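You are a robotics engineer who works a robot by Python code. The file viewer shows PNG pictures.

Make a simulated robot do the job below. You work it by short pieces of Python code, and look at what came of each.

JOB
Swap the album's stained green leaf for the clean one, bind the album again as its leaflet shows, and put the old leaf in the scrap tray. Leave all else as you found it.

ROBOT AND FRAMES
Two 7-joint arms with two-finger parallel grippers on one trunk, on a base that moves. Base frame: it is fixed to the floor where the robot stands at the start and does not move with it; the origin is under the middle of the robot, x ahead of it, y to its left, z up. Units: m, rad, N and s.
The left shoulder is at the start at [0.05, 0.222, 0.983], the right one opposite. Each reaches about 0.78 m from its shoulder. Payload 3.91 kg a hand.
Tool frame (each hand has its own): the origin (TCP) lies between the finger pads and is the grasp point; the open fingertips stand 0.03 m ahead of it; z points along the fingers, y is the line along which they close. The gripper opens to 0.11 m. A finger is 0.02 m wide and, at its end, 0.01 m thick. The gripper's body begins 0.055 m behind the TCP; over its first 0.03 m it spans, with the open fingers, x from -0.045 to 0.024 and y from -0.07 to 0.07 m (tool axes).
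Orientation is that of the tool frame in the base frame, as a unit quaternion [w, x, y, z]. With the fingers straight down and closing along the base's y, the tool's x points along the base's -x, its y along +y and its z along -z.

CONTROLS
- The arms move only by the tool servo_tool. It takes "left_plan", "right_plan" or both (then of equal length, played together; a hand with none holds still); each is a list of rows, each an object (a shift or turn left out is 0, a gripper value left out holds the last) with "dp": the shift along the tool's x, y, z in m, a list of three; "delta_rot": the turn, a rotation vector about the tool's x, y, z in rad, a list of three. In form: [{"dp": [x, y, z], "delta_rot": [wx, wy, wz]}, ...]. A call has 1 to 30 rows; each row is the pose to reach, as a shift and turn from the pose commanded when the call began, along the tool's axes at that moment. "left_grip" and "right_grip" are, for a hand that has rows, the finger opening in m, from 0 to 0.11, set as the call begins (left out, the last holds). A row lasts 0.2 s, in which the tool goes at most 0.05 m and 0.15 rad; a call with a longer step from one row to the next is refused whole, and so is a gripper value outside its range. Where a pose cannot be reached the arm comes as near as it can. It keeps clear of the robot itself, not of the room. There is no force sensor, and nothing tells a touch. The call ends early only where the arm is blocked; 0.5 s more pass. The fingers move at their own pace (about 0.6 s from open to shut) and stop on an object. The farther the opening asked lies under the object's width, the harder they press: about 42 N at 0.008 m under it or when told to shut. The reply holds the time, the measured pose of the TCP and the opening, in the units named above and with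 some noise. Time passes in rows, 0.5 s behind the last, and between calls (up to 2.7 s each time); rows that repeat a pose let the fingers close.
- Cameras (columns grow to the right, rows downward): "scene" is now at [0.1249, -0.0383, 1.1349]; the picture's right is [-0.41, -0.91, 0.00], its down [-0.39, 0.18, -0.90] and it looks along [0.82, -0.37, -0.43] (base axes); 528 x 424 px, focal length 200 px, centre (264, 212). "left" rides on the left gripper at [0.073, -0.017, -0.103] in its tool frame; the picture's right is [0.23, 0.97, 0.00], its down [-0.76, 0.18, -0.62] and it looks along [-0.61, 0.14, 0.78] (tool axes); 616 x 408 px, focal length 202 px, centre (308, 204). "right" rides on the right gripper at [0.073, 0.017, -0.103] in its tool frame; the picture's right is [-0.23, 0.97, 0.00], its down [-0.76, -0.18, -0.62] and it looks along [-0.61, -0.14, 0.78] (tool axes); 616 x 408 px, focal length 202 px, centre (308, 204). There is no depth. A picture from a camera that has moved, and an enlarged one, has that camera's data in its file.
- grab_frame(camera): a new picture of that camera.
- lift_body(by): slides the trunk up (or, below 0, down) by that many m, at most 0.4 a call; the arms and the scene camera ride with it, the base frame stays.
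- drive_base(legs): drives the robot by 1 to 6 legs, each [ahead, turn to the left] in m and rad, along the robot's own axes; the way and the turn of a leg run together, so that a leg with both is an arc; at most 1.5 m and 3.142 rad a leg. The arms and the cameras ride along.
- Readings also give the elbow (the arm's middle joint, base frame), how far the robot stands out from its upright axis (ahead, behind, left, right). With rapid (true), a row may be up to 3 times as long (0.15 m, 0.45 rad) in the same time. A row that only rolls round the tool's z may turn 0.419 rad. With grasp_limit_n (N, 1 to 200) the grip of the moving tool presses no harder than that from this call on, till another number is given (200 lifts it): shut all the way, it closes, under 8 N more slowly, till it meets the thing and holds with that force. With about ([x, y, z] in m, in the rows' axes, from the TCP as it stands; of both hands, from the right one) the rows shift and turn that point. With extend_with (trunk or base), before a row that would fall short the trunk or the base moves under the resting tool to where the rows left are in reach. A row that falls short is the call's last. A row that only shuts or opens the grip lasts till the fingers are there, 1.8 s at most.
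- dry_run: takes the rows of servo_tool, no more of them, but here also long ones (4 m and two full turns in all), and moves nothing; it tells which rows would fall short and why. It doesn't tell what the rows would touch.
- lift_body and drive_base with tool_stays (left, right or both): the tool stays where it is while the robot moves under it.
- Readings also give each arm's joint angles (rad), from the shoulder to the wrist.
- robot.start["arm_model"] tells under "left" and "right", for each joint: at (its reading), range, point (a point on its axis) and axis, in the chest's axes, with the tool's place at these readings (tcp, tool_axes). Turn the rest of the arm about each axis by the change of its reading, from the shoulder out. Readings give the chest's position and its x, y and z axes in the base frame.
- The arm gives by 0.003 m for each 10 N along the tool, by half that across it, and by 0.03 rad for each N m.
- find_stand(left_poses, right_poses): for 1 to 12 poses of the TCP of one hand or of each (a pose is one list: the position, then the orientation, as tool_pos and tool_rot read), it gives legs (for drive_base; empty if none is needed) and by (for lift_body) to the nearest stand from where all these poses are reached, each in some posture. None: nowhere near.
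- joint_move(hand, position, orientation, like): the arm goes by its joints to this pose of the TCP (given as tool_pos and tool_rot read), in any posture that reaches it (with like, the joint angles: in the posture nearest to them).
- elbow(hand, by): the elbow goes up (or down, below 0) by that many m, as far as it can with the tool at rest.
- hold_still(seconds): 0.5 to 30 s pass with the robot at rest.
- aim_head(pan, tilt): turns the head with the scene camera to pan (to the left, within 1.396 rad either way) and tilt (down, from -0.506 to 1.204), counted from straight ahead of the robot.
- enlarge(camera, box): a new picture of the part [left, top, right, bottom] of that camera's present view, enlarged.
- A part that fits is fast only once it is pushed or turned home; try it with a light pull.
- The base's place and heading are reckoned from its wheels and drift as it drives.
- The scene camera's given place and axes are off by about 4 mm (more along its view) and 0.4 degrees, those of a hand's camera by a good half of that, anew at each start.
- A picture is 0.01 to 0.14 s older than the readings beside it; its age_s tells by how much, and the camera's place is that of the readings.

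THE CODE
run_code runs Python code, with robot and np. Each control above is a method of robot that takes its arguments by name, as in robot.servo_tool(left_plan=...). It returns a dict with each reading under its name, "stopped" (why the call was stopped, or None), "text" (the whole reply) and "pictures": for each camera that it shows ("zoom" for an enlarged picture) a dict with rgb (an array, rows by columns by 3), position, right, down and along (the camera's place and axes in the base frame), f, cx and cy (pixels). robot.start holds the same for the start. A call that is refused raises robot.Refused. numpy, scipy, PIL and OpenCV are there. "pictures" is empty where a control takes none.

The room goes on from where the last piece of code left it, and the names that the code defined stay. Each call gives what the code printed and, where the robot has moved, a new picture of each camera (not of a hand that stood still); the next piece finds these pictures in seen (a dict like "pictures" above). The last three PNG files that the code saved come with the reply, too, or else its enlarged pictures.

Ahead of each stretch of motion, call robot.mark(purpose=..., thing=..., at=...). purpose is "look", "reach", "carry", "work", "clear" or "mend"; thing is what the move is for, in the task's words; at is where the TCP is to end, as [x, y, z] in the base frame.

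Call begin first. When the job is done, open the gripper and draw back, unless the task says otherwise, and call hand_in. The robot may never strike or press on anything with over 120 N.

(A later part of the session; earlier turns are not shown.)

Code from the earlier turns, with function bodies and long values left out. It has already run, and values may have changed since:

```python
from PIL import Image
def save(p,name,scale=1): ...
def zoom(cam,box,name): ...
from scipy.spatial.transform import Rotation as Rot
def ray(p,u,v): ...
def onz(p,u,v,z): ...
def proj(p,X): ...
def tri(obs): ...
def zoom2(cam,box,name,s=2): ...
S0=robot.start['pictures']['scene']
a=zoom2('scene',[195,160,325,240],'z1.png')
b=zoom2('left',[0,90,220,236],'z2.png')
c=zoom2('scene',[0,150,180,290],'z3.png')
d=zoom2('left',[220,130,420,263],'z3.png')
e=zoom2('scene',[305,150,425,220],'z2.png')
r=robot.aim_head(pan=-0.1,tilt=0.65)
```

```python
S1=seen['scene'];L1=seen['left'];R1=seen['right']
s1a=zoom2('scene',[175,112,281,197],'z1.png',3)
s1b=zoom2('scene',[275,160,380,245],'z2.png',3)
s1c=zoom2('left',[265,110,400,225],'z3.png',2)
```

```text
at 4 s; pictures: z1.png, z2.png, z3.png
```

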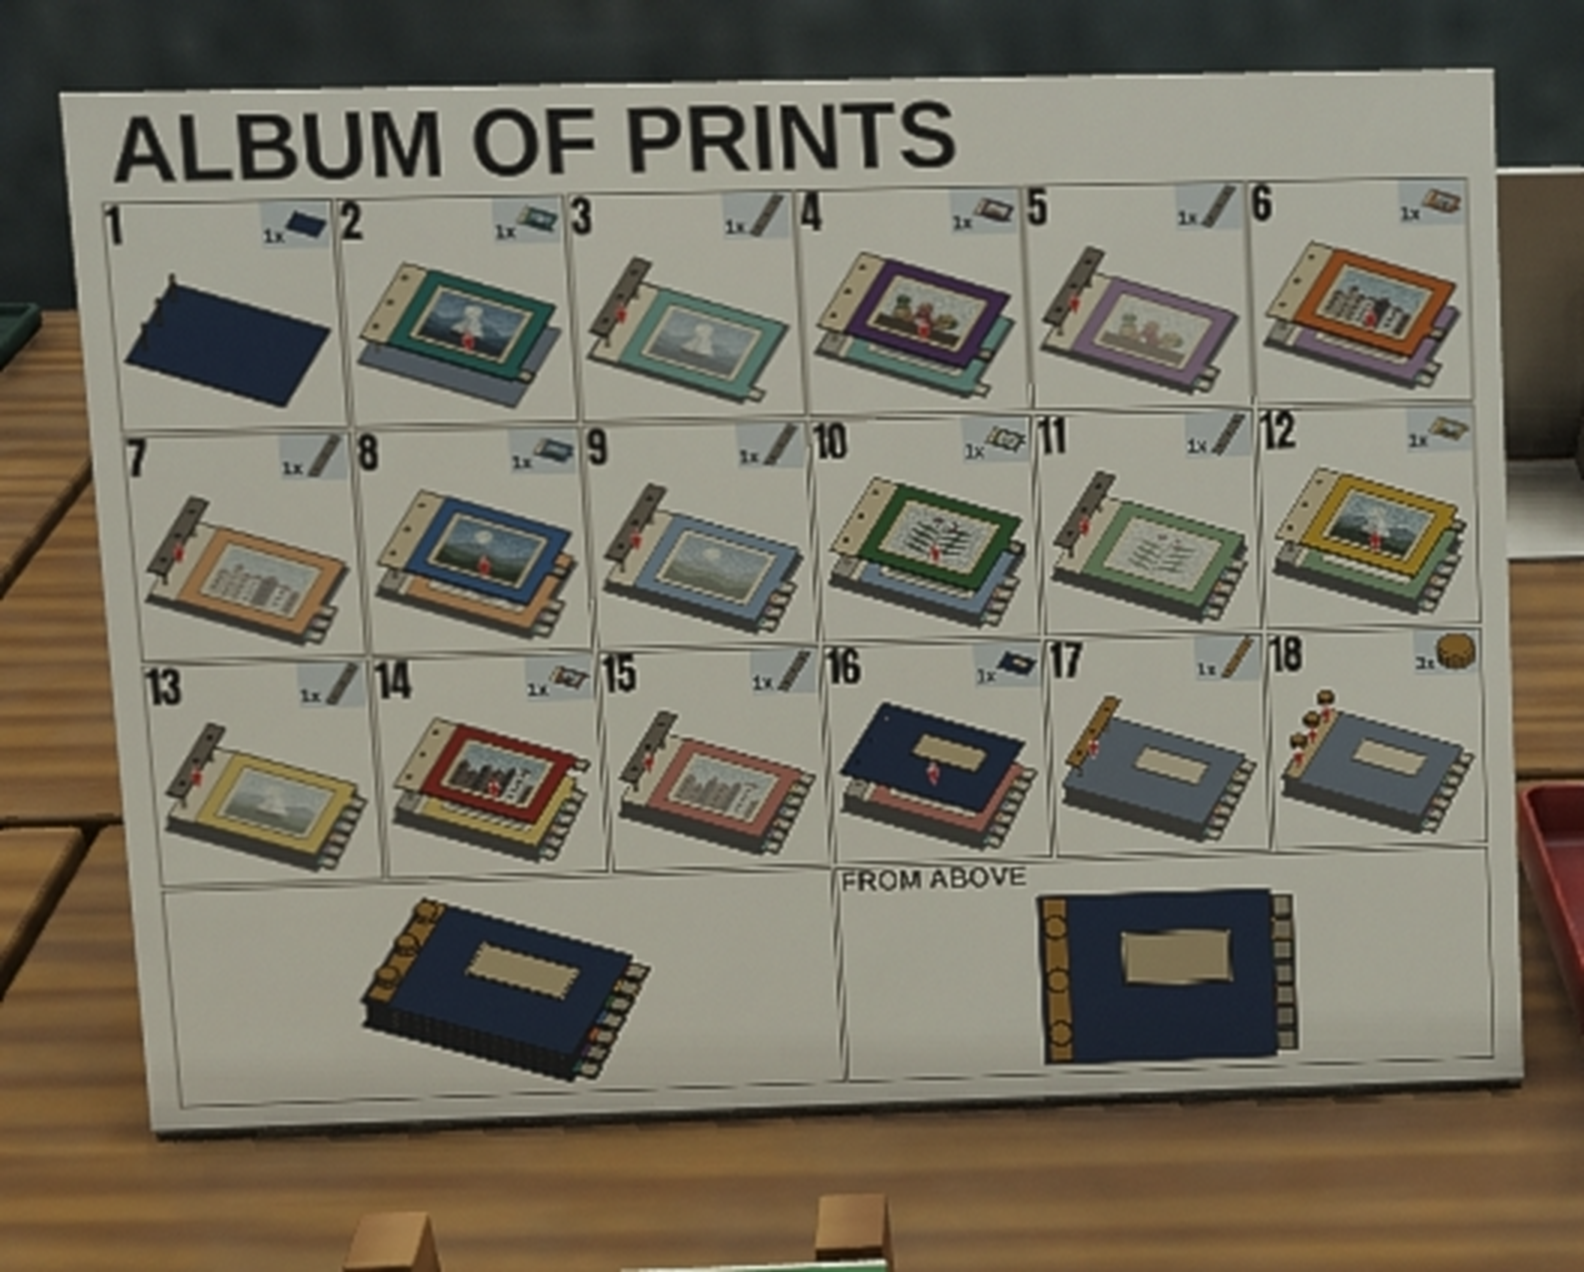

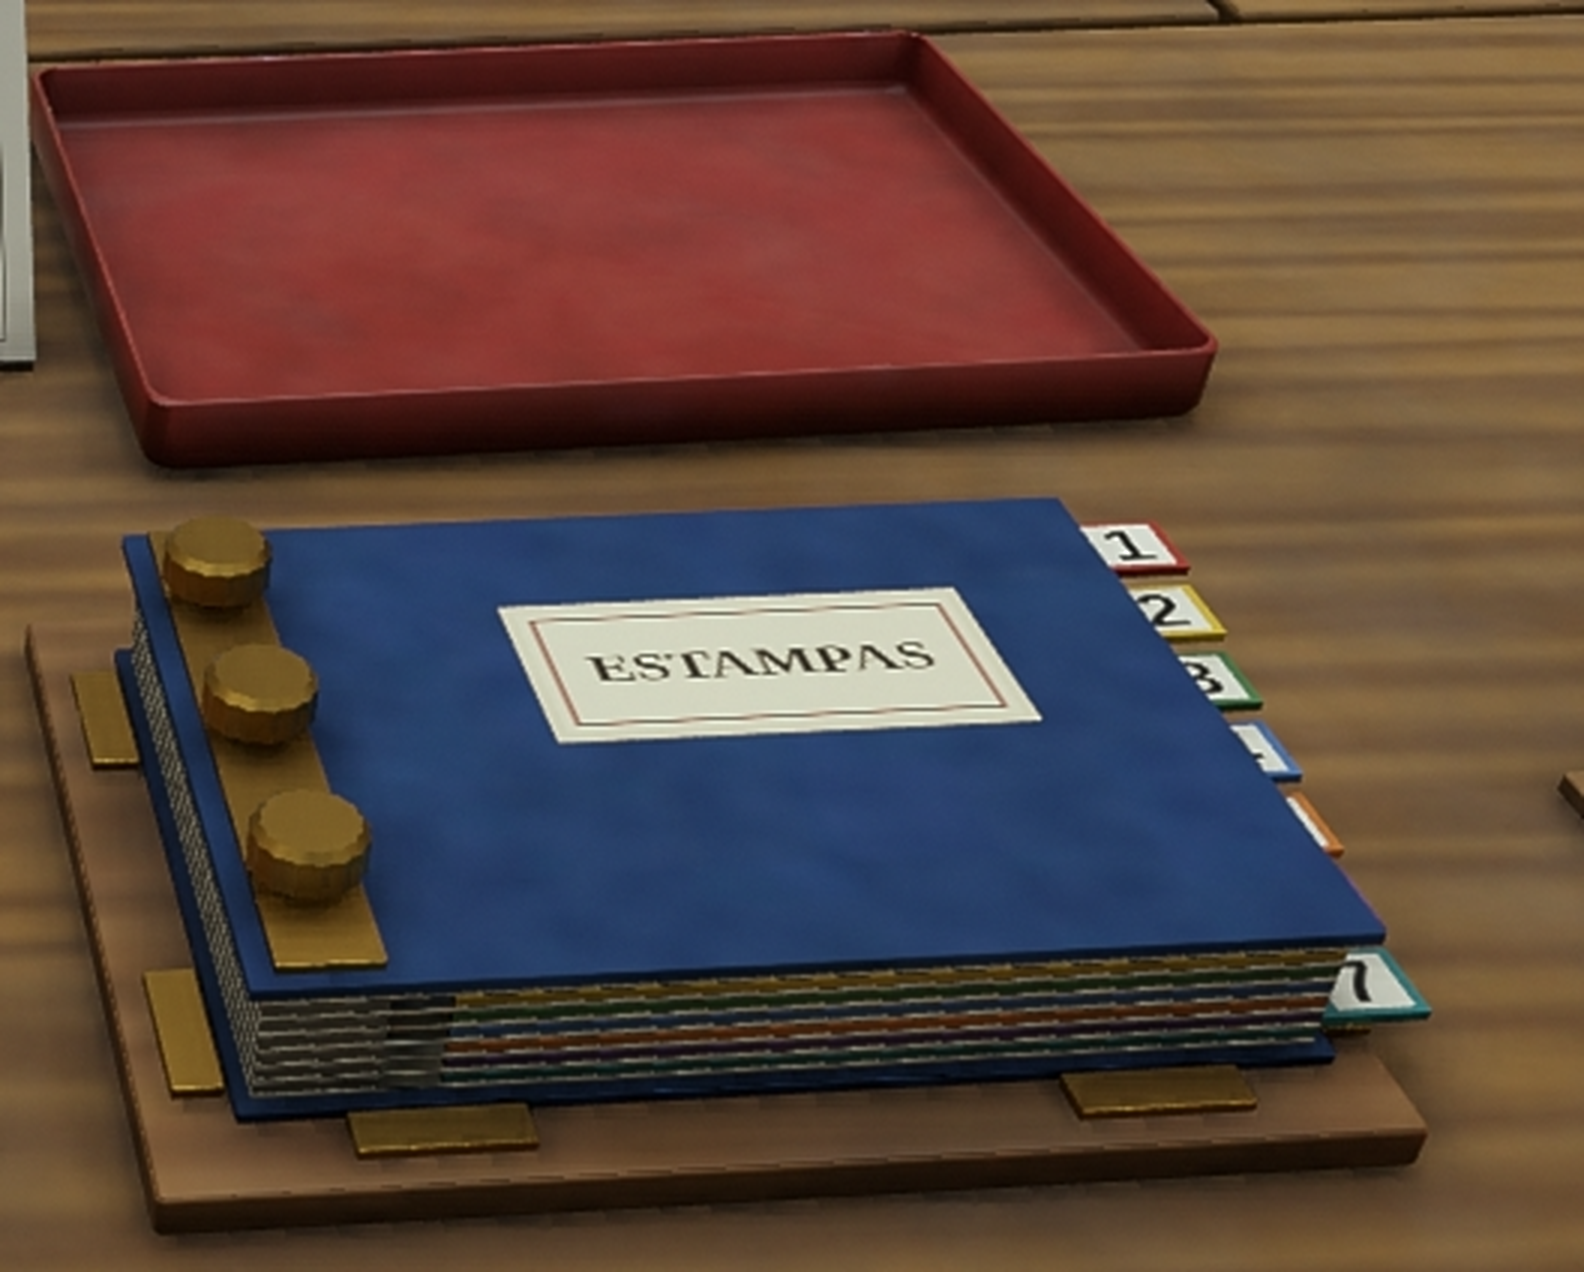

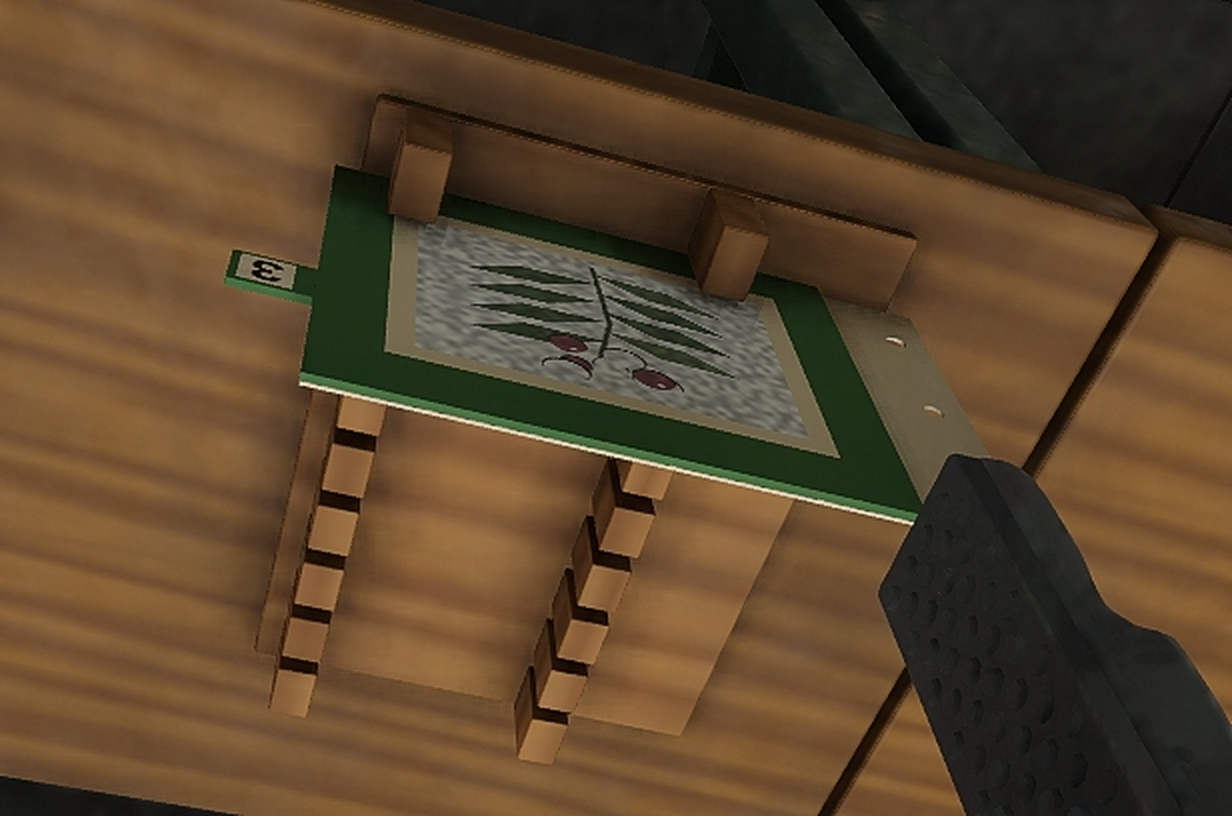

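```python
print({k:v for k,v in s1b.items() if k!='rgb'})
for n,o in dict(covFR=[(a,683,272),(s1b,1058,498)],covNR=[(a,901,401),(s1b,1386,932)],covNL=[(a,246,511),(s1b,251,992)],covFL=[(a,141,340),(s1b,122,537)],
 k1=[(a,265,416),(s1b,309,828)],k2=[(a,228,361),(s1b,260,674)],k3=[(a,197,317),(s1b,217,544)],
 trayNR=[(a,752,237),(s1b,1213,347)],trayFR=[(a,575,153),(s1b,912,33)],trayFL=[(a,83,203),(s1b,35,73)],
 boardNLb=[(a,203,690),(s1b,159,1232)],boardNRb=[(a,947,539),(s1b,1420,1161)],tab1=[(a,758,290),(s1b,1189,566)],tab7=[(a,935,459),(s1b,1431,1012)]).items(): print(n,tri(o))
print('trayNL',onz(s1b,152,402,0.882))
robot.mark(purpose='look',thing='room for the base under the bench',at=[0.3174,-0.3394,1.2725])
r=robot.aim_head(pan=-0.1,tilt=1.15)
```

```text
{'position': array([ 0.1274, -0.0086,  1.3352]), 'right': array([-0.098 , -0.9952,  0.    ]), 'down': array([-0.6016,  0.0592, -0.7966]), 'along': array([ 0.7928, -0.0781, -0.6045]), 'f': 2991.0, 'cx': -158.39999999999998, 'cy': 778.1999999999999, 'age_s': 0.099}
covFR (array([ 0.769 , -0.3934,  0.9154]), [0.0021, 0.0021])
covNR (array([ 0.5928, -0.3918,  0.9134]), [0.0017, 0.0017])
covNL (array([ 0.5951, -0.1409,  0.9151]), [0.0011, 0.0011])
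covFL (array([ 0.7711, -0.1431,  0.9171]), [0.0018, 0.0018])
k1 (array([ 0.6255, -0.1576,  0.9342]), [0.0019, 0.0019])
k2 (array([ 0.6832, -0.1592,  0.9344]), [0.0018, 0.0018])
k3 (array([ 0.7398, -0.1606,  0.9339]), [0.0017, 0.0017])
trayNR (array([ 0.8862, -0.5002,  0.8902]), [0.0018, 0.0018])
trayFR (array([ 1.1297, -0.5032,  0.8868]), [0.0012, 0.0012])
trayFL (array([ 1.1204, -0.1741,  0.8893]), [0.0018, 0.0018])
boardNLb (array([ 0.5741, -0.119 ,  0.8662]), [0.0025, 0.0025])
boardNRb (array([ 0.5742, -0.4063,  0.861 ]), [0.0023, 0.0023])
tab1 (array([ 0.7383, -0.4158,  0.9125]), [0.0021, 0.0021])
tab7 (array([ 0.598 , -0.4148,  0.8836]), [0.0019, 0.0019])
trayNL [ 0.8987 -0.1783  0.882 ]
at 6 s; pictures: scene
```

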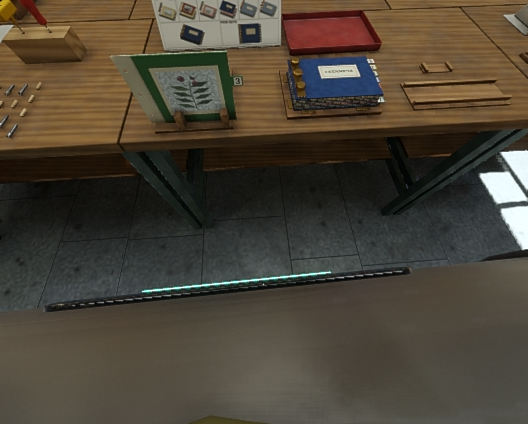

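```python
S2=seen['scene']
def crop(p,box,name,s=3,gamma=1.0):
    im=p['rgb'].astype(float)/255
    im=(im**gamma*255).astype(np.uint8)
    im=Image.fromarray(im).crop(box); im=im.resize((im.width*s,im.height*s),Image.LANCZOS); im.save(name)
    q=dict(p); q['rgb']=np.array(im); q['f']=p['f']*s; q['cx']=(p['cx']-box[0])*s; q['cy']=(p['cy']-box[1])*s
    return q
u0=crop(S0,(0,200,528,424),'z1.png',3,0.55)
u2=crop(S2,(0,100,528,324),'z2.png',3,0.55)
print({k:v for k,v in S2.items() if k!='rgb'})
```

```text
{'position': array([ 0.0998, -0.0059,  1.2974]), 'right': array([-0.0979, -0.9952,  0.    ]), 'down': array([-0.9084,  0.0894, -0.4084]), 'along': array([ 0.4064, -0.04  , -0.9128]), 'f': 199.9, 'cx': 264.0, 'cy': 212.0, 'age_s': 0.096}
at 6 s; pictures: z1.png, z2.png
```

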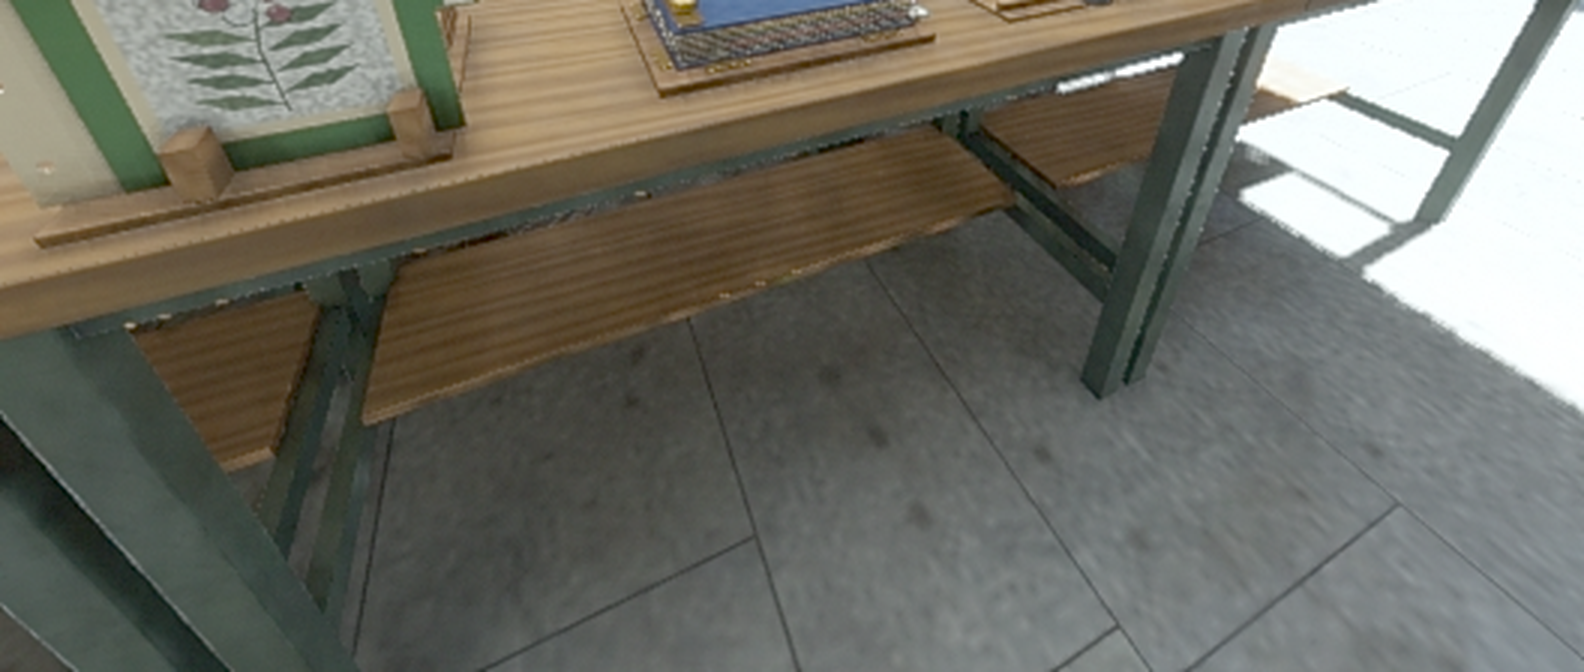

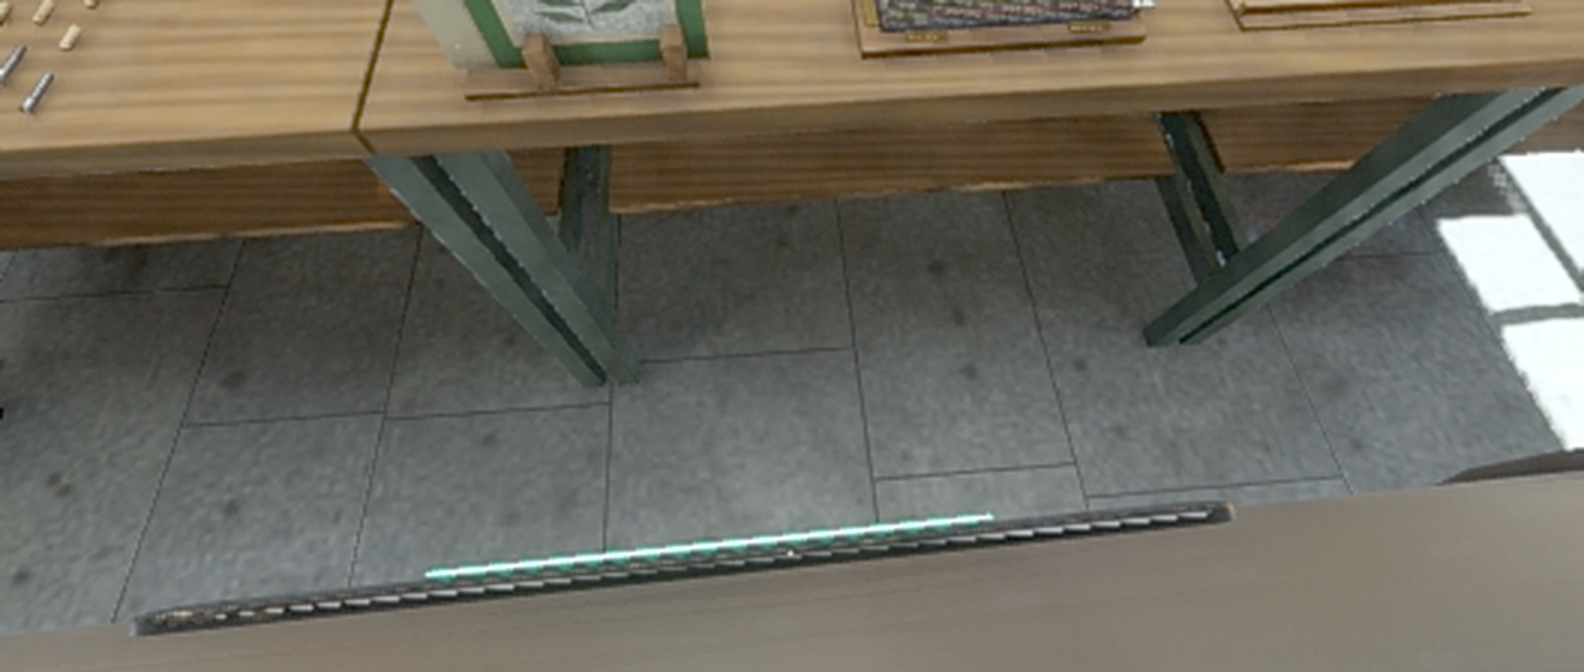

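```python
print(onz(u2,637,382,0),onz(u2,1147,346,0),tri([(u0,366,420),(u2,610,210)]))
fa=zoom2('left',[150,125,260,225],'z1.png',2)
fb=zoom2('left',[355,160,465,260],'z2.png',2)
fc=zoom2('scene',[130,0,400,130],'z3.png',3)
AM=robot.start['arm_model']
def fk(h,q):
    m=AM[h]; Rm=np.eye(3); t=np.zeros(3); pts=[]
    for i in range(7):
        ax=np.array(m['axis'][i]);ax=ax/np.linalg.norm(ax);p=np.array(m['point'][i])
        pts.append(Rm@p+t)
        Ri=Rot.from_rotvec(ax*(q[i]-m['at'][i])).as_matrix()
        t=t+Rm@(p-Ri@p); Rm=Rm@Ri
    return Rm@np.array(m['tcp'])+t, Rm@np.array(m['tool_axes']).T, pts
from scipy.optimize import least_squares
def ik(h,pos,R,chest,q0=None,n=30,seed=0):
    m=AM[h]; lo=np.array(m['range'])[:,0]+0.03; hi=np.array(m['range'])[:,1]-0.03
    rs=np.random.RandomState(seed); out=[]
    for k in range(n):
        s=np.clip(q0,lo+1e-3,hi-1e-3) if (q0 is not None and k==0) else lo+(hi-lo)*rs.rand(7)
        def f(q):
            p,Rq,_=fk(h,q); return np.r_[(p+chest-pos)*5,Rot.from_matrix(Rq@R.T).as_rotvec(),0.002*(q-s)]
        r=least_squares(f,s,bounds=(lo,hi),max_nfev=60)
        if np.linalg.norm(r.fun[:6])<2e-3: out.append(r.x)
    return out
def RT(z,x):
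    z=np.array(z,float);z/=np.linalg.norm(z);x=np.array(x,float);x-=z*(x@z);x/=np.linalg.norm(x)
    return np.c_[x,np.cross(z,x),z]
def RD(yaw):  # fingers down, tool x (camera side) at this azimuth
    return RT([0,0,-1],[np.cos(yaw),np.sin(yaw),0])
print(fk('right',r['right_joint angles'])[0]+r['chest position'],r['right_tool_pos'])
```

```text
[0.5973 0.302  0.    ] [ 0.57   -0.8914  0.    ] (array([0.9144, 0.3137, 0.2186]), [0.0037, 0.0037])
[ 0.3175 -0.3405  1.2719] [0.3167, -0.3397, 1.2732]
at 6 s; pictures: z1.png, z2.png, z3.png
```

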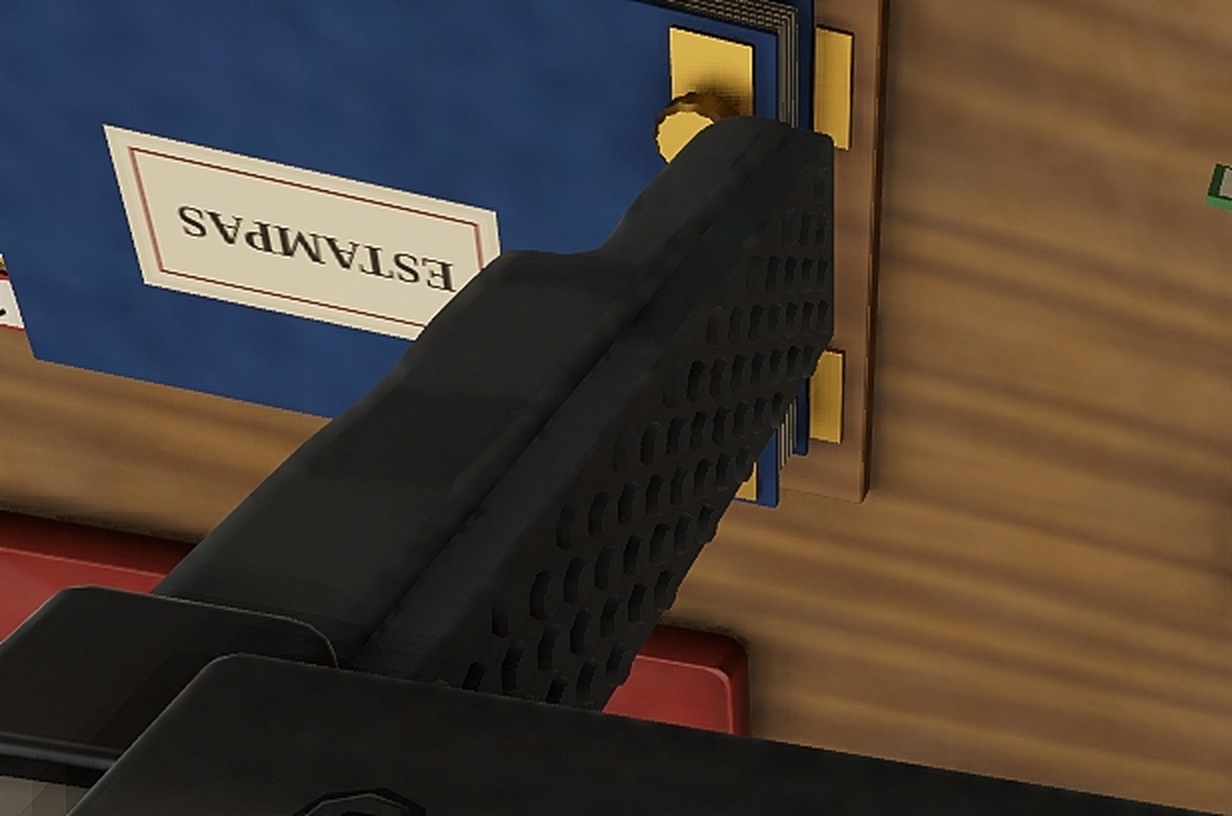

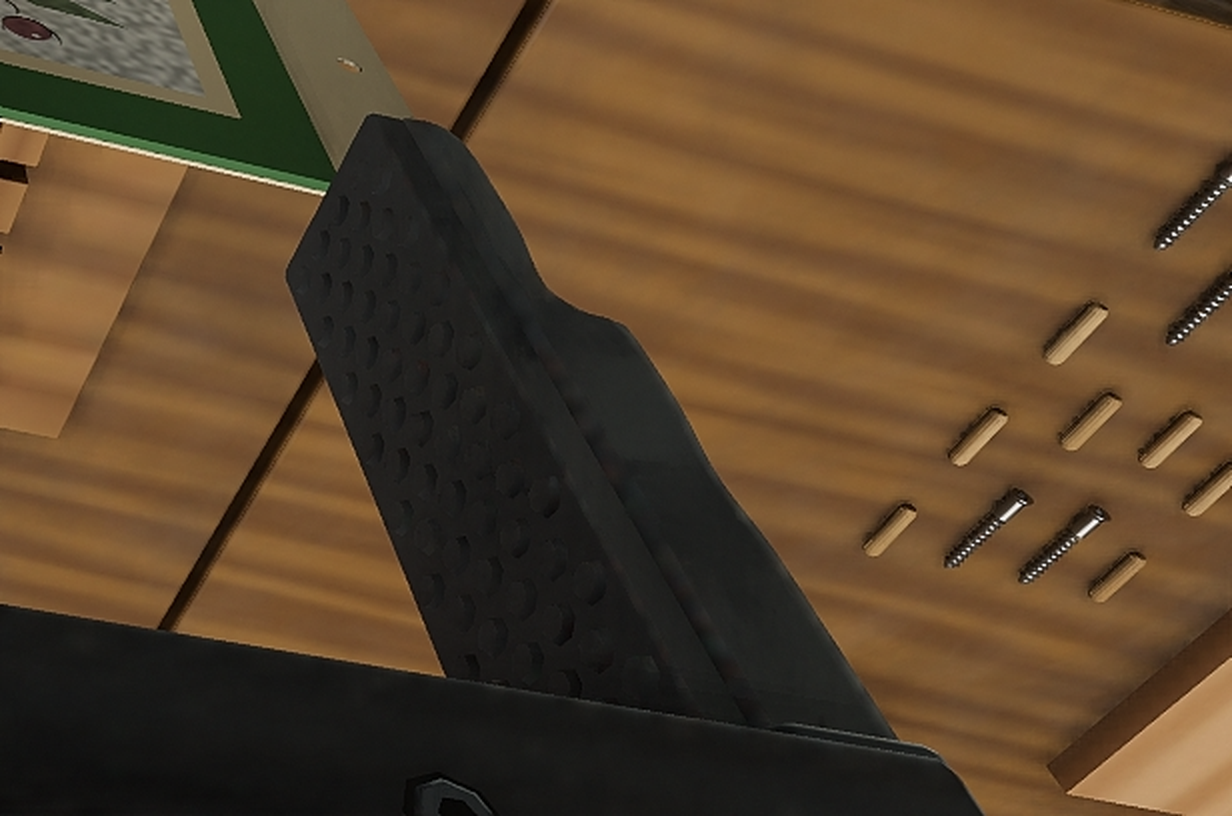

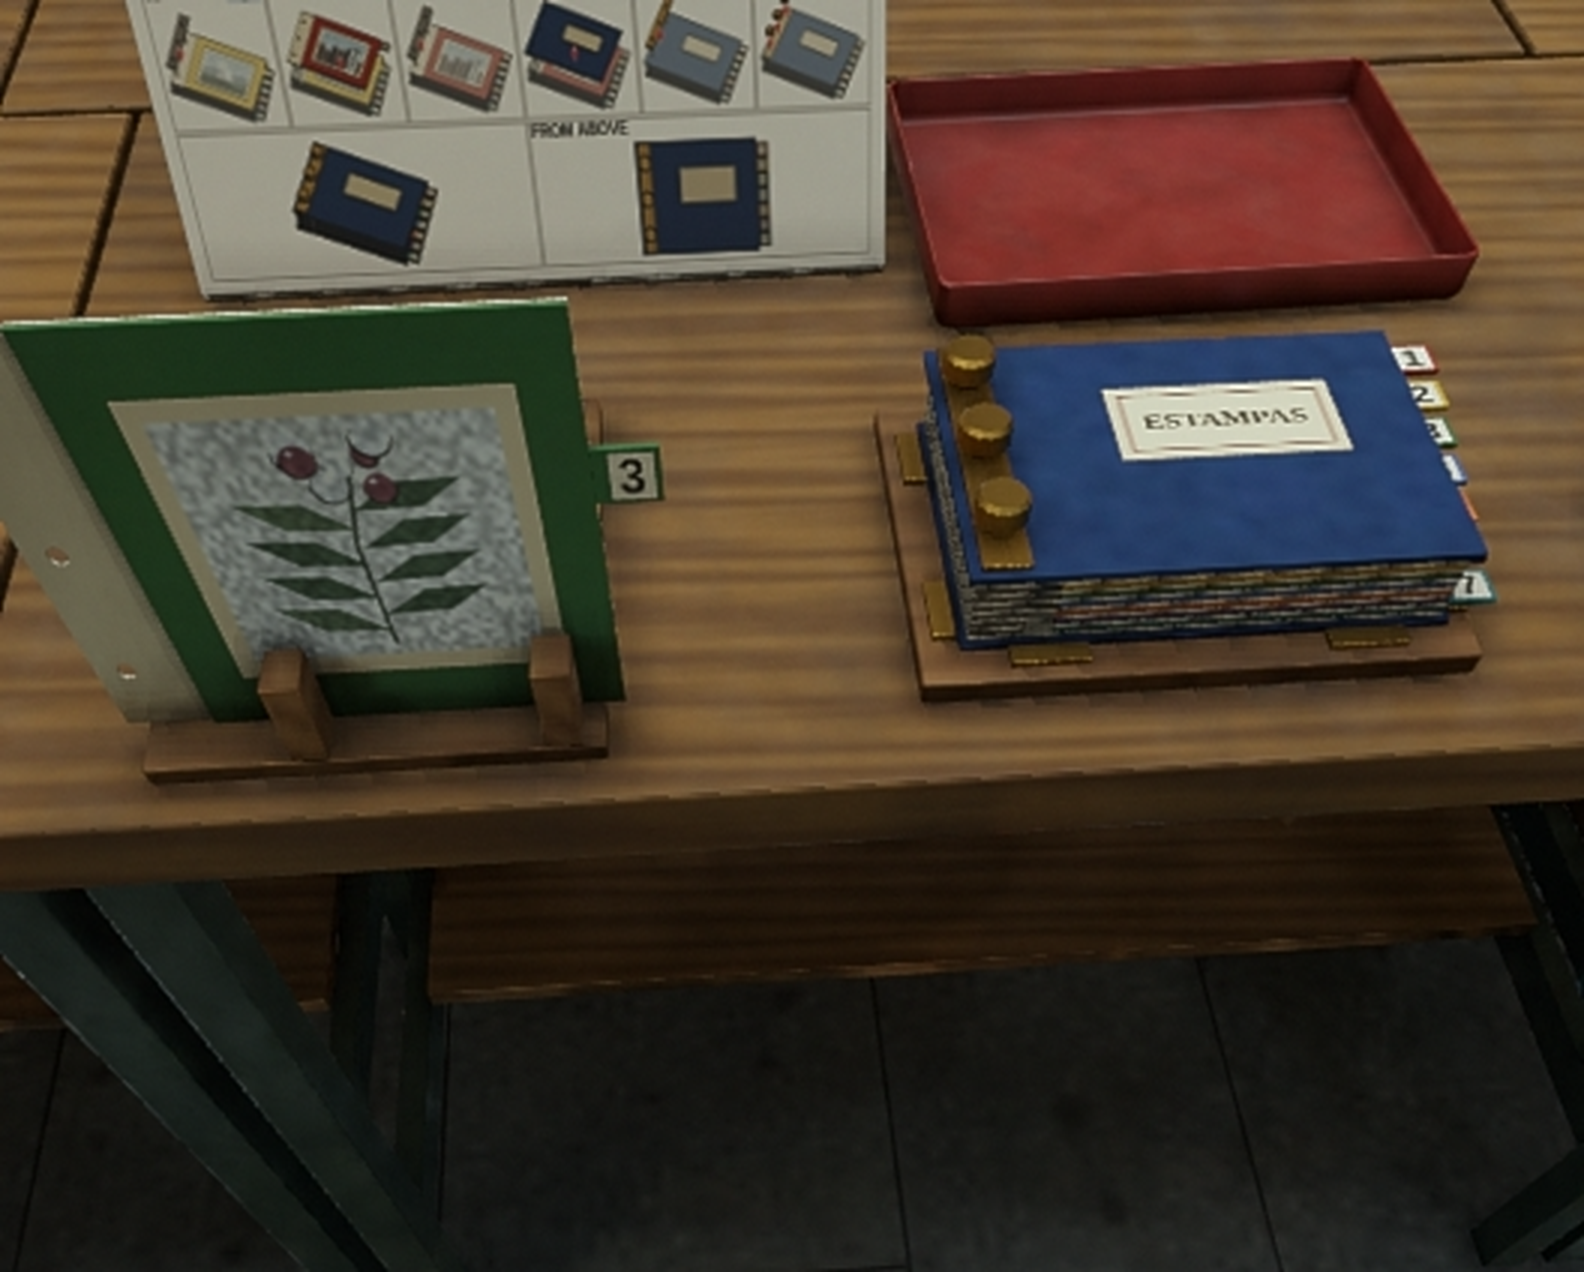

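```python
def q2R(q): return Rot.from_quat([q[1],q[2],q[3],q[0]]).as_matrix()
def R2q(R):
    q=Rot.from_matrix(R).as_quat(); return [float(q[3]),float(q[0]),float(q[1]),float(q[2])]
last=r
cmd={h:(np.array(last[h+'_tool_pos']),q2R(last[h+'_tool_rot'])) for h in ('left','right')}
def rows_of(h,poses):
    p0,R0_=cmd[h]
    return [dict(dp=[float(x) for x in R0_.T@(np.array(p)-p0)],delta_rot=[float(x) for x in Rot.from_matrix(R0_.T@R).as_rotvec()]) for p,R in poses]
def dry(h,poses):
    t=robot.dry_run(**{h+'_plan':rows_of(h,poses)}); return t['text']
off=np.array([0.28,-0.2,0])
def lean(a):  # right hand at a tab, camera over the leaf, leaning from the right
    return RT([0,np.sin(a),-np.cos(a)],[0,np.cos(a),np.sin(a)])
for nm,h,P in [('tab1 camleft','right',[((0.745,-0.405,1.1),RD(np.pi)),((0.745,-0.405,0.94),RD(np.pi/2))]),
  ('tab1 camright','right',[((0.745,-0.405,1.1),RD(np.pi)),((0.745,-0.405,0.94),RD(-np.pi/2))]),
  ('park','right',[((0.745,-0.405,0.94),RD(np.pi/2)),((0.71,-0.80,0.92),RD(np.pi/2))]),
  ('rack70','right',[((0.745,-0.405,1.1),RD(np.pi/2)),((0.70,-0.2,1.1),lean(1.2)),((0.57,-0.05,1.1),Rot.from_rotvec([0,-np.pi/2,0]).as_matrix()@lean(1.2)),((0.57,-0.0,0.986),Rot.from_rotvec([0,-np.pi/2,0]).as_matrix()@lean(1.2))]),
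  ('knob','left',[((0.74,-0.16,1.1),RD(np.pi)),((0.74,-0.16,0.955),RD(np.pi))]),
  ]:
    print(nm,dry(h,[(np.array(p)-off,R) for p,R in P]),'\n')
```

```text
tab1 camleft every row is in reach 

tab1 camright right hand would fall short: row 2 (row 2: joint 1, 7 at its end (1 is at the shoulder); short by 0.084 m and 0.838 rad; another posture of the arm reaches the last pose; with extend_with the robot looks for a place from which the rows are in reach) 

park right hand would fall short: row 1, 2 (row 1: joint 1, 2 at its end (1 is at the shoulder); short by 0.004 m and 0.017 rad; another posture of the arm reaches the last pose; with extend_with the robot looks for a place from which the rows are in reach) 

rack70 right hand would fall short: row 3, 4 (row 3: joint 1, 2, 7 at its end (1 is at the shoulder); short by 0.134 m and 1.152 rad; another posture of the arm reaches the last pose; with extend_with the robot looks for a place from which the rows are in reach) 

knob every row is in reach
at 6 s; pictures: scene
```

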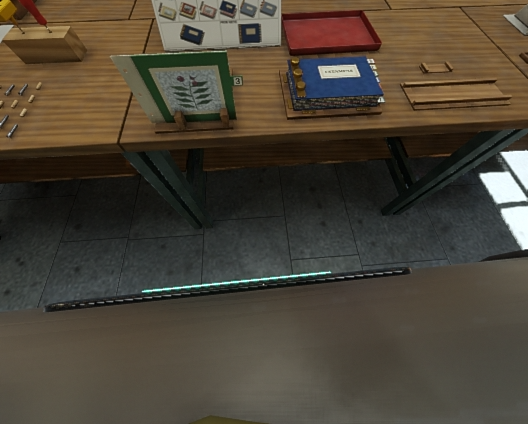

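```python
chest=np.array([0.28,-0.2,1.2016])
RK=lambda a:Rot.from_rotvec([0,-np.pi/2,0]).as_matrix()@lean(a)
def show(h,nm,p,R,chest,n=25):
    s=ik(h,np.array(p),R,chest,n=n)
    s=[q for q in s if q[1]<1.6]
    s.sort(key=lambda q:fk(h,q)[2][3][2])
    print(nm,len(s))
    for q in s[::max(1,len(s)//5)]: print('   ',np.round(q,2),'elbow',np.round(fk(h,q)[2][3]+chest,2))
show('right','tab1',(0.745,-0.405,0.94),RD(np.pi/2),chest)
show('right','park',(0.71,-0.80,0.92),RD(np.pi/2),chest)
show('right','rack70',(0.57,0,0.986),RK(1.2),chest)
show('right','rack50',(0.56,0,0.986),RK(0.9),chest)
show('right','album70',(0.70,-0.42,0.93),lean(1.2),chest)
show('left','knob1',(0.625,-0.16,0.955),RD(np.pi),chest)
show('left','knob3',(0.74,-0.16,0.955),RD(np.pi),chest)
```

```text
tab1 10
    [ 0.79  0.54 -0.67  1.68 -2.24  1.98 -0.88] elbow [ 0.53 -0.56  1.03]
    [ 0.79  0.54 -0.67  1.68  0.9  -1.98  2.26] elbow [ 0.53 -0.56  1.03]
    [ 1.1   0.74 -1.16  1.68 -1.9   1.68 -0.72] elbow [ 0.54 -0.61  1.1 ]
    [ 1.65  0.75 -1.91  1.68 -1.54  1.28 -0.66] elbow [ 0.56 -0.61  1.21]
    [ 2.    0.56 -2.44  1.68  1.94 -0.94  2.41] elbow [ 0.57 -0.57  1.29]
park 18
    [ 0.72  0.75  0.27  0.91  0.34 -1.84  0.94] elbow [ 0.49 -0.63  1.05]
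    [ 1.07  0.38  1.12  0.91 -0.8  -1.73  0.46] elbow [ 0.57 -0.55  1.08]
    [ 0.74  1.04 -0.38  0.91  1.   -1.65  1.18] elbow [ 0.45 -0.67  1.1 ]
    [ 1.28  0.32  1.48  0.91  1.9   1.54 -2.8 ] elbow [ 0.59 -0.54  1.12]
    [ 1.35  0.32  1.59  0.91  1.77  1.48 -2.81] elbow [ 0.6  -0.54  1.14]
    [ 1.31  1.22 -1.54  0.91 -1.51  1.35 -1.88] elbow [ 0.45 -0.69  1.17]
rack70 15
    [-0.04 -0.04 -0.92  1.92 -2.48  0.46 -2.24] elbow [ 0.33 -0.4   0.9 ]
    [ 0.12  0.07 -1.06  1.92 -2.73  0.36 -1.82] elbow [ 0.37 -0.42  0.91]
    [-0.14 -0.12 -0.83  1.92 -2.38  0.55 -2.46] elbow [ 0.3  -0.37  0.91]
    [ 0.29  0.14 -1.22  1.92 -0.   -0.32  1.89] elbow [ 0.42 -0.45  0.92]
    [-0.37 -0.37 -0.64  1.92  0.83 -0.8   0.3 ] elbow [ 0.25 -0.3   0.94]
rack50 15
    [-0.03 -0.01 -1.16  1.93 -0.66 -0.43  2.15] elbow [ 0.33 -0.4   0.9 ]
    [-0.41 -0.24 -0.88  1.93  0.25 -0.32  0.87] elbow [ 0.23 -0.34  0.93]
    [ 0.51  0.1  -1.6   1.93 -0.85 -0.84  2.85] elbow [ 0.48 -0.43  0.94]
    [-0.56 -0.37 -0.79  1.93 -2.53  0.4  -2.79] elbow [ 0.2  -0.3   0.96]
    [-0.56 -0.37 -0.79  1.93  0.61 -0.41  0.34] elbow [ 0.2  -0.3   0.96]
album70 17
    [ 0.29  0.3   0.26  1.5  -1.66  1.93 -1.39] elbow [ 0.43 -0.52  0.94]
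    [ 0.39  0.91 -0.52  1.5  -0.96  1.31 -1.55] elbow [ 0.42 -0.65  1.03]
    [ 0.43  0.95 -0.6   1.5  -0.91  1.28 -1.58] elbow [ 0.42 -0.66  1.04]
    [ 0.71  1.08 -1.07  1.5  -0.63  1.13 -1.74] elbow [ 0.44 -0.68  1.09]
    [ 1.09  1.13 -1.6   1.5  -0.36  1.05 -1.92] elbow [ 0.46 -0.68  1.13]
    [ 1.6  -0.12  2.35  1.49  1.71  1.98 -2.94] elbow [ 0.63 -0.4   1.2 ]
knob1 11
    [ 0.94  0.33 -1.12  2.   -2.06  1.98 -1.72] elbow [0.57 0.1  1.04]
    [ 0.94  0.33 -1.12  2.    1.08 -1.98  1.42] elbow [0.57 0.1  1.04]
    [ 1.21  0.41 -1.39  1.99  1.28 -1.73  1.53] elbow [0.59 0.12 1.11]
    [ 1.33  0.43 -1.52  2.   -1.79  1.62 -1.59] elbow [0.6  0.13 1.14]
    [ 1.82  0.34 -2.02  2.   -1.5   1.14 -1.55] elbow [0.61 0.1  1.26]
    [ 1.88  0.31 -2.08  2.   -1.46  1.08 -1.56] elbow [0.61 0.1  1.28]
knob3 9
    [ 0.96  0.17 -0.91  1.52 -2.26  1.98 -2.15] elbow [0.58 0.06 1.04]
    [ 0.96  0.17 -0.91  1.52  0.88 -1.98  0.99] elbow [0.58 0.06 1.04]
    [ 0.96  0.17 -0.91  1.52  0.88 -1.98  0.99] elbow [0.58 0.06 1.04]
    [ 0.96  0.17 -0.91  1.52  0.88 -1.98  0.99] elbow [0.58 0.06 1.04]
    [ 0.96  0.17 -0.91  1.52  0.88 -1.98  0.99] elbow [0.58 0.06 1.04]
    [ 0.96  0.17 -0.91  1.52  0.88 -1.98  0.99] elbow [0.58 0.06 1.04]
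    [ 1.2   0.29 -1.25  1.52  1.2  -1.75  1.13] elbow [0.6  0.09 1.1 ]
    [ 1.81  0.23 -2.09  1.52 -1.29  1.13 -1.98] elbow [0.62 0.07 1.26]
    [ 1.97  0.11 -2.33  1.52 -1.03  0.95 -2.07] elbow [0.61 0.04 1.3 ]
at 6 s; pictures: none, as the robot has not moved
```

```python
def fs(h,P,off):
    t=robot.find_stand(**{h+'_poses':[[float(x) for x in np.array(p)-off]+R2q(R) for p,R in P]}); return t['text']
for bx in (0.28,0.31,0.34):
    off=np.array([bx,-0.2,0])
    for a_ in (1.0,1.2,1.4):
        print(bx,a_,fs('right',[((0.573-0.018*np.cos(a_),0.012-0.018*np.sin(a_),0.986),RK(a_)),((0.573-0.018*np.cos(a_),0.012-0.018*np.sin(a_),1.05),RK(a_))],off)[:150].replace('\n',' '))
    for t_ in (0.2,0.3,0.4,0.5):
        Rt=Rot.from_rotvec([0,-t_,0]).as_matrix()@RD(np.pi/2)
        p=np.array([0.90,-0.465,0.867])+Rot.from_rotvec([0,-t_,0]).as_matrix()@np.array([0.105,0,0.031])
        print(bx,'tray',t_,p,fs('right',[(p,Rt)],off)[:150].replace('\n',' '))
```

```text
0.28 1.0 legs: [] by: -0.1
0.28 1.2 legs: [] by: -0.1
0.28 1.4 legs: [] by: 0.0
0.28 tray 0.2 [ 0.9967 -0.465   0.9182] legs: [[0.225, 0.0]] by: 0.0
0.28 tray 0.3 [ 0.9911 -0.465   0.9276] legs: [[0.15, 0.0]] by: 0.0
0.28 tray 0.4 [ 0.9846 -0.465   0.9364] legs: [[0.15, 0.0]] by: 0.0
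0.28 tray 0.5 [ 0.9773 -0.465   0.9445] legs: [[0.15, 0.0]] by: 0.0
0.31 1.0 legs: [] by: -0.1
0.31 1.2 legs: [[-0.075, 0.0]] by: 0.0
0.31 1.4 legs: [] by: 0.0
0.31 tray 0.2 [ 0.9967 -0.465   0.9182] legs: [[0.15, 0.0]] by: 0.0
0.31 tray 0.3 [ 0.9911 -0.465   0.9276] legs: [[0.15, 0.0]] by: 0.0
0.31 tray 0.4 [ 0.9846 -0.465   0.9364] legs: [[0.15, 0.0]] by: 0.0
0.31 tray 0.5 [ 0.9773 -0.465   0.9445] legs: [[0.075, 0.0]] by: 0.0
0.34 1.0 legs: [[-0.075, 0.0]] by: -0.1
0.34 1.2 legs: [[-0.075, 0.0]] by: 0.0
0.34 1.4 legs: [] by: 0.0
0.34 tray 0.2 [ 0.9967 -0.465   0.9182] legs: [[0.15, 0.0]] by: 0.0
0.34 tray 0.3 [ 0.9911 -0.465   0.9276] legs: [[0.075, 0.0]] by: -0.1
0.34 tray 0.4 [ 0.9846 -0.465   0.9364] legs: [[0.075, 0.0]] by: 0.0
0.34 tray 0.5 [ 0.9773 -0.465   0.9445] legs: [[0.075, 0.0]] by: 0.0
at 6 s; pictures: scene
```

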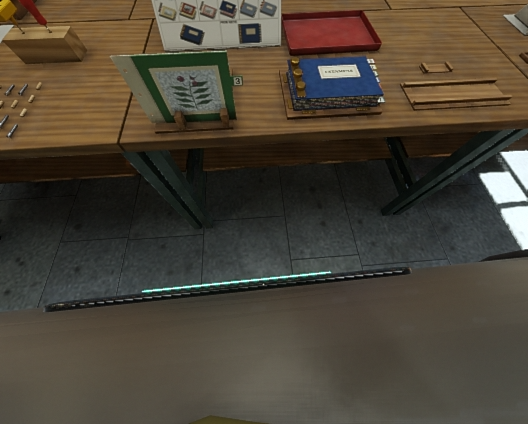

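```python
robot.mark(purpose='reach',thing='the album\'s knobs',at=[0.735,-0.165,1.31])
r=robot.drive_base(legs=[[0.07,-0.78],[0.205,0],[0.07,0.78]]); print(r['text'])
r=robot.aim_head(pan=-0.12,tilt=0.88); last=r
```

```text
time: 11.9
left_tool_pos: [0.735, -0.1617, 1.3086]
left_tool_rot: [0.0, 0.002, 1.0, 0.0]
left_opening: 0.1098
left_joint angles: [2.157, 0.094, -1.497, 0.915, -1.152, 2.012, -2.204]
left_elbow: [0.5666, 0.0352, 1.3694]
right_tool_pos: [0.5856, -0.5371, 1.2717]
right_tool_rot: [0.0, 0.003, 1.0, 0.0]
right_opening: 0.1096
right_joint angles: [-0.045, 2.145, 0.574, 1.815, -0.86, 1.848, -2.608]
right_elbow: [0.3422, -0.6621, 1.3728]
trunk travel left (down, up): [-0.444, 0.038]
robot x, y, heading: [0.2686, -0.1937, -0.007]
stands out: [0.512, 0.293, 0.296, 0.539]
chest position: [0.2699, -0.1951, 1.2019]
chest axes: [[1.0, -0.0036, -0.0001], [0.0036, 1.0, -0.0001], [0.0001, 0.0001, 1.0]]
head pan, tilt: [-0.098, 1.15]
at 13 s; pictures: scene, right, left
```

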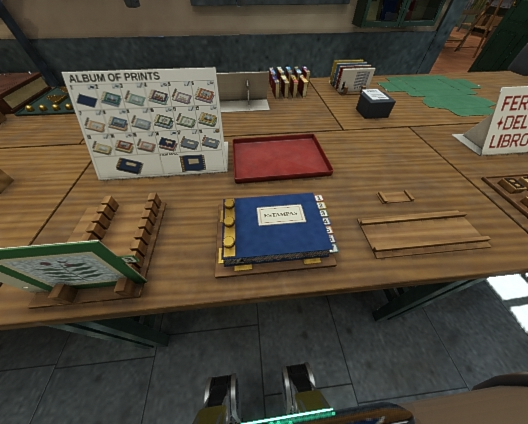

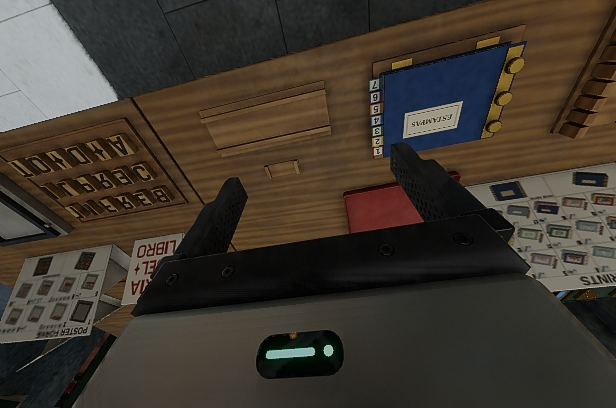

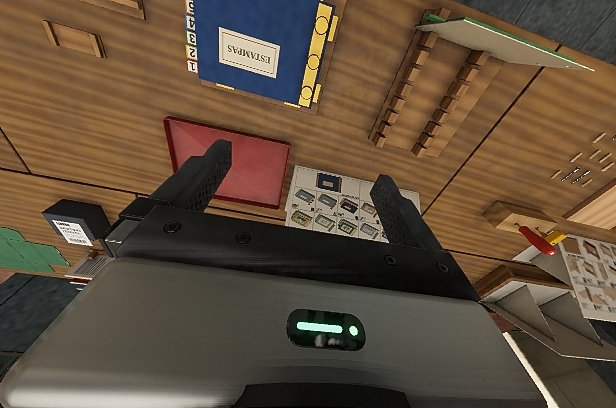

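```python
print(last['text'])
S3=seen['scene'];L3=seen['left'];R3=seen['right']
sA=zoom2('scene',[212,182,342,286],'z1.png',3)
lA=zoom2('left',[175,0,355,119],'z2.png',2)
rA=zoom2('right',[355,25,565,165],'z3.png',2)
```

```text
time: 13.1
left_tool_pos: [0.735, -0.1617, 1.3087]
left_tool_rot: [0.0, 0.002, 1.0, 0.0]
left_opening: 0.1098
left_joint angles: [2.157, 0.094, -1.497, 0.915, -1.152, 2.012, -2.204]
left_elbow: [0.5666, 0.0352, 1.3694]
right_tool_pos: [0.5856, -0.5372, 1.2717]
right_tool_rot: [0.0, 0.003, 1.0, 0.0]
right_opening: 0.1096
right_joint angles: [-0.045, 2.145, 0.574, 1.815, -0.86, 1.848, -2.608]
right_elbow: [0.3422, -0.6621, 1.3728]
trunk travel left (down, up): [-0.444, 0.038]
robot x, y, heading: [0.2687, -0.1937, -0.007]
stands out: [0.512, 0.293, 0.296, 0.54]
chest position: [0.2699, -0.1953, 1.2019]
chest axes: [[1.0, -0.0034, 0.0], [0.0034, 1.0, 0.0], [0.0, 0.0, 1.0]]
head pan, tilt: [-0.119, 0.88]
at 13 s; pictures: z1.png, z2.png, z3.png
```

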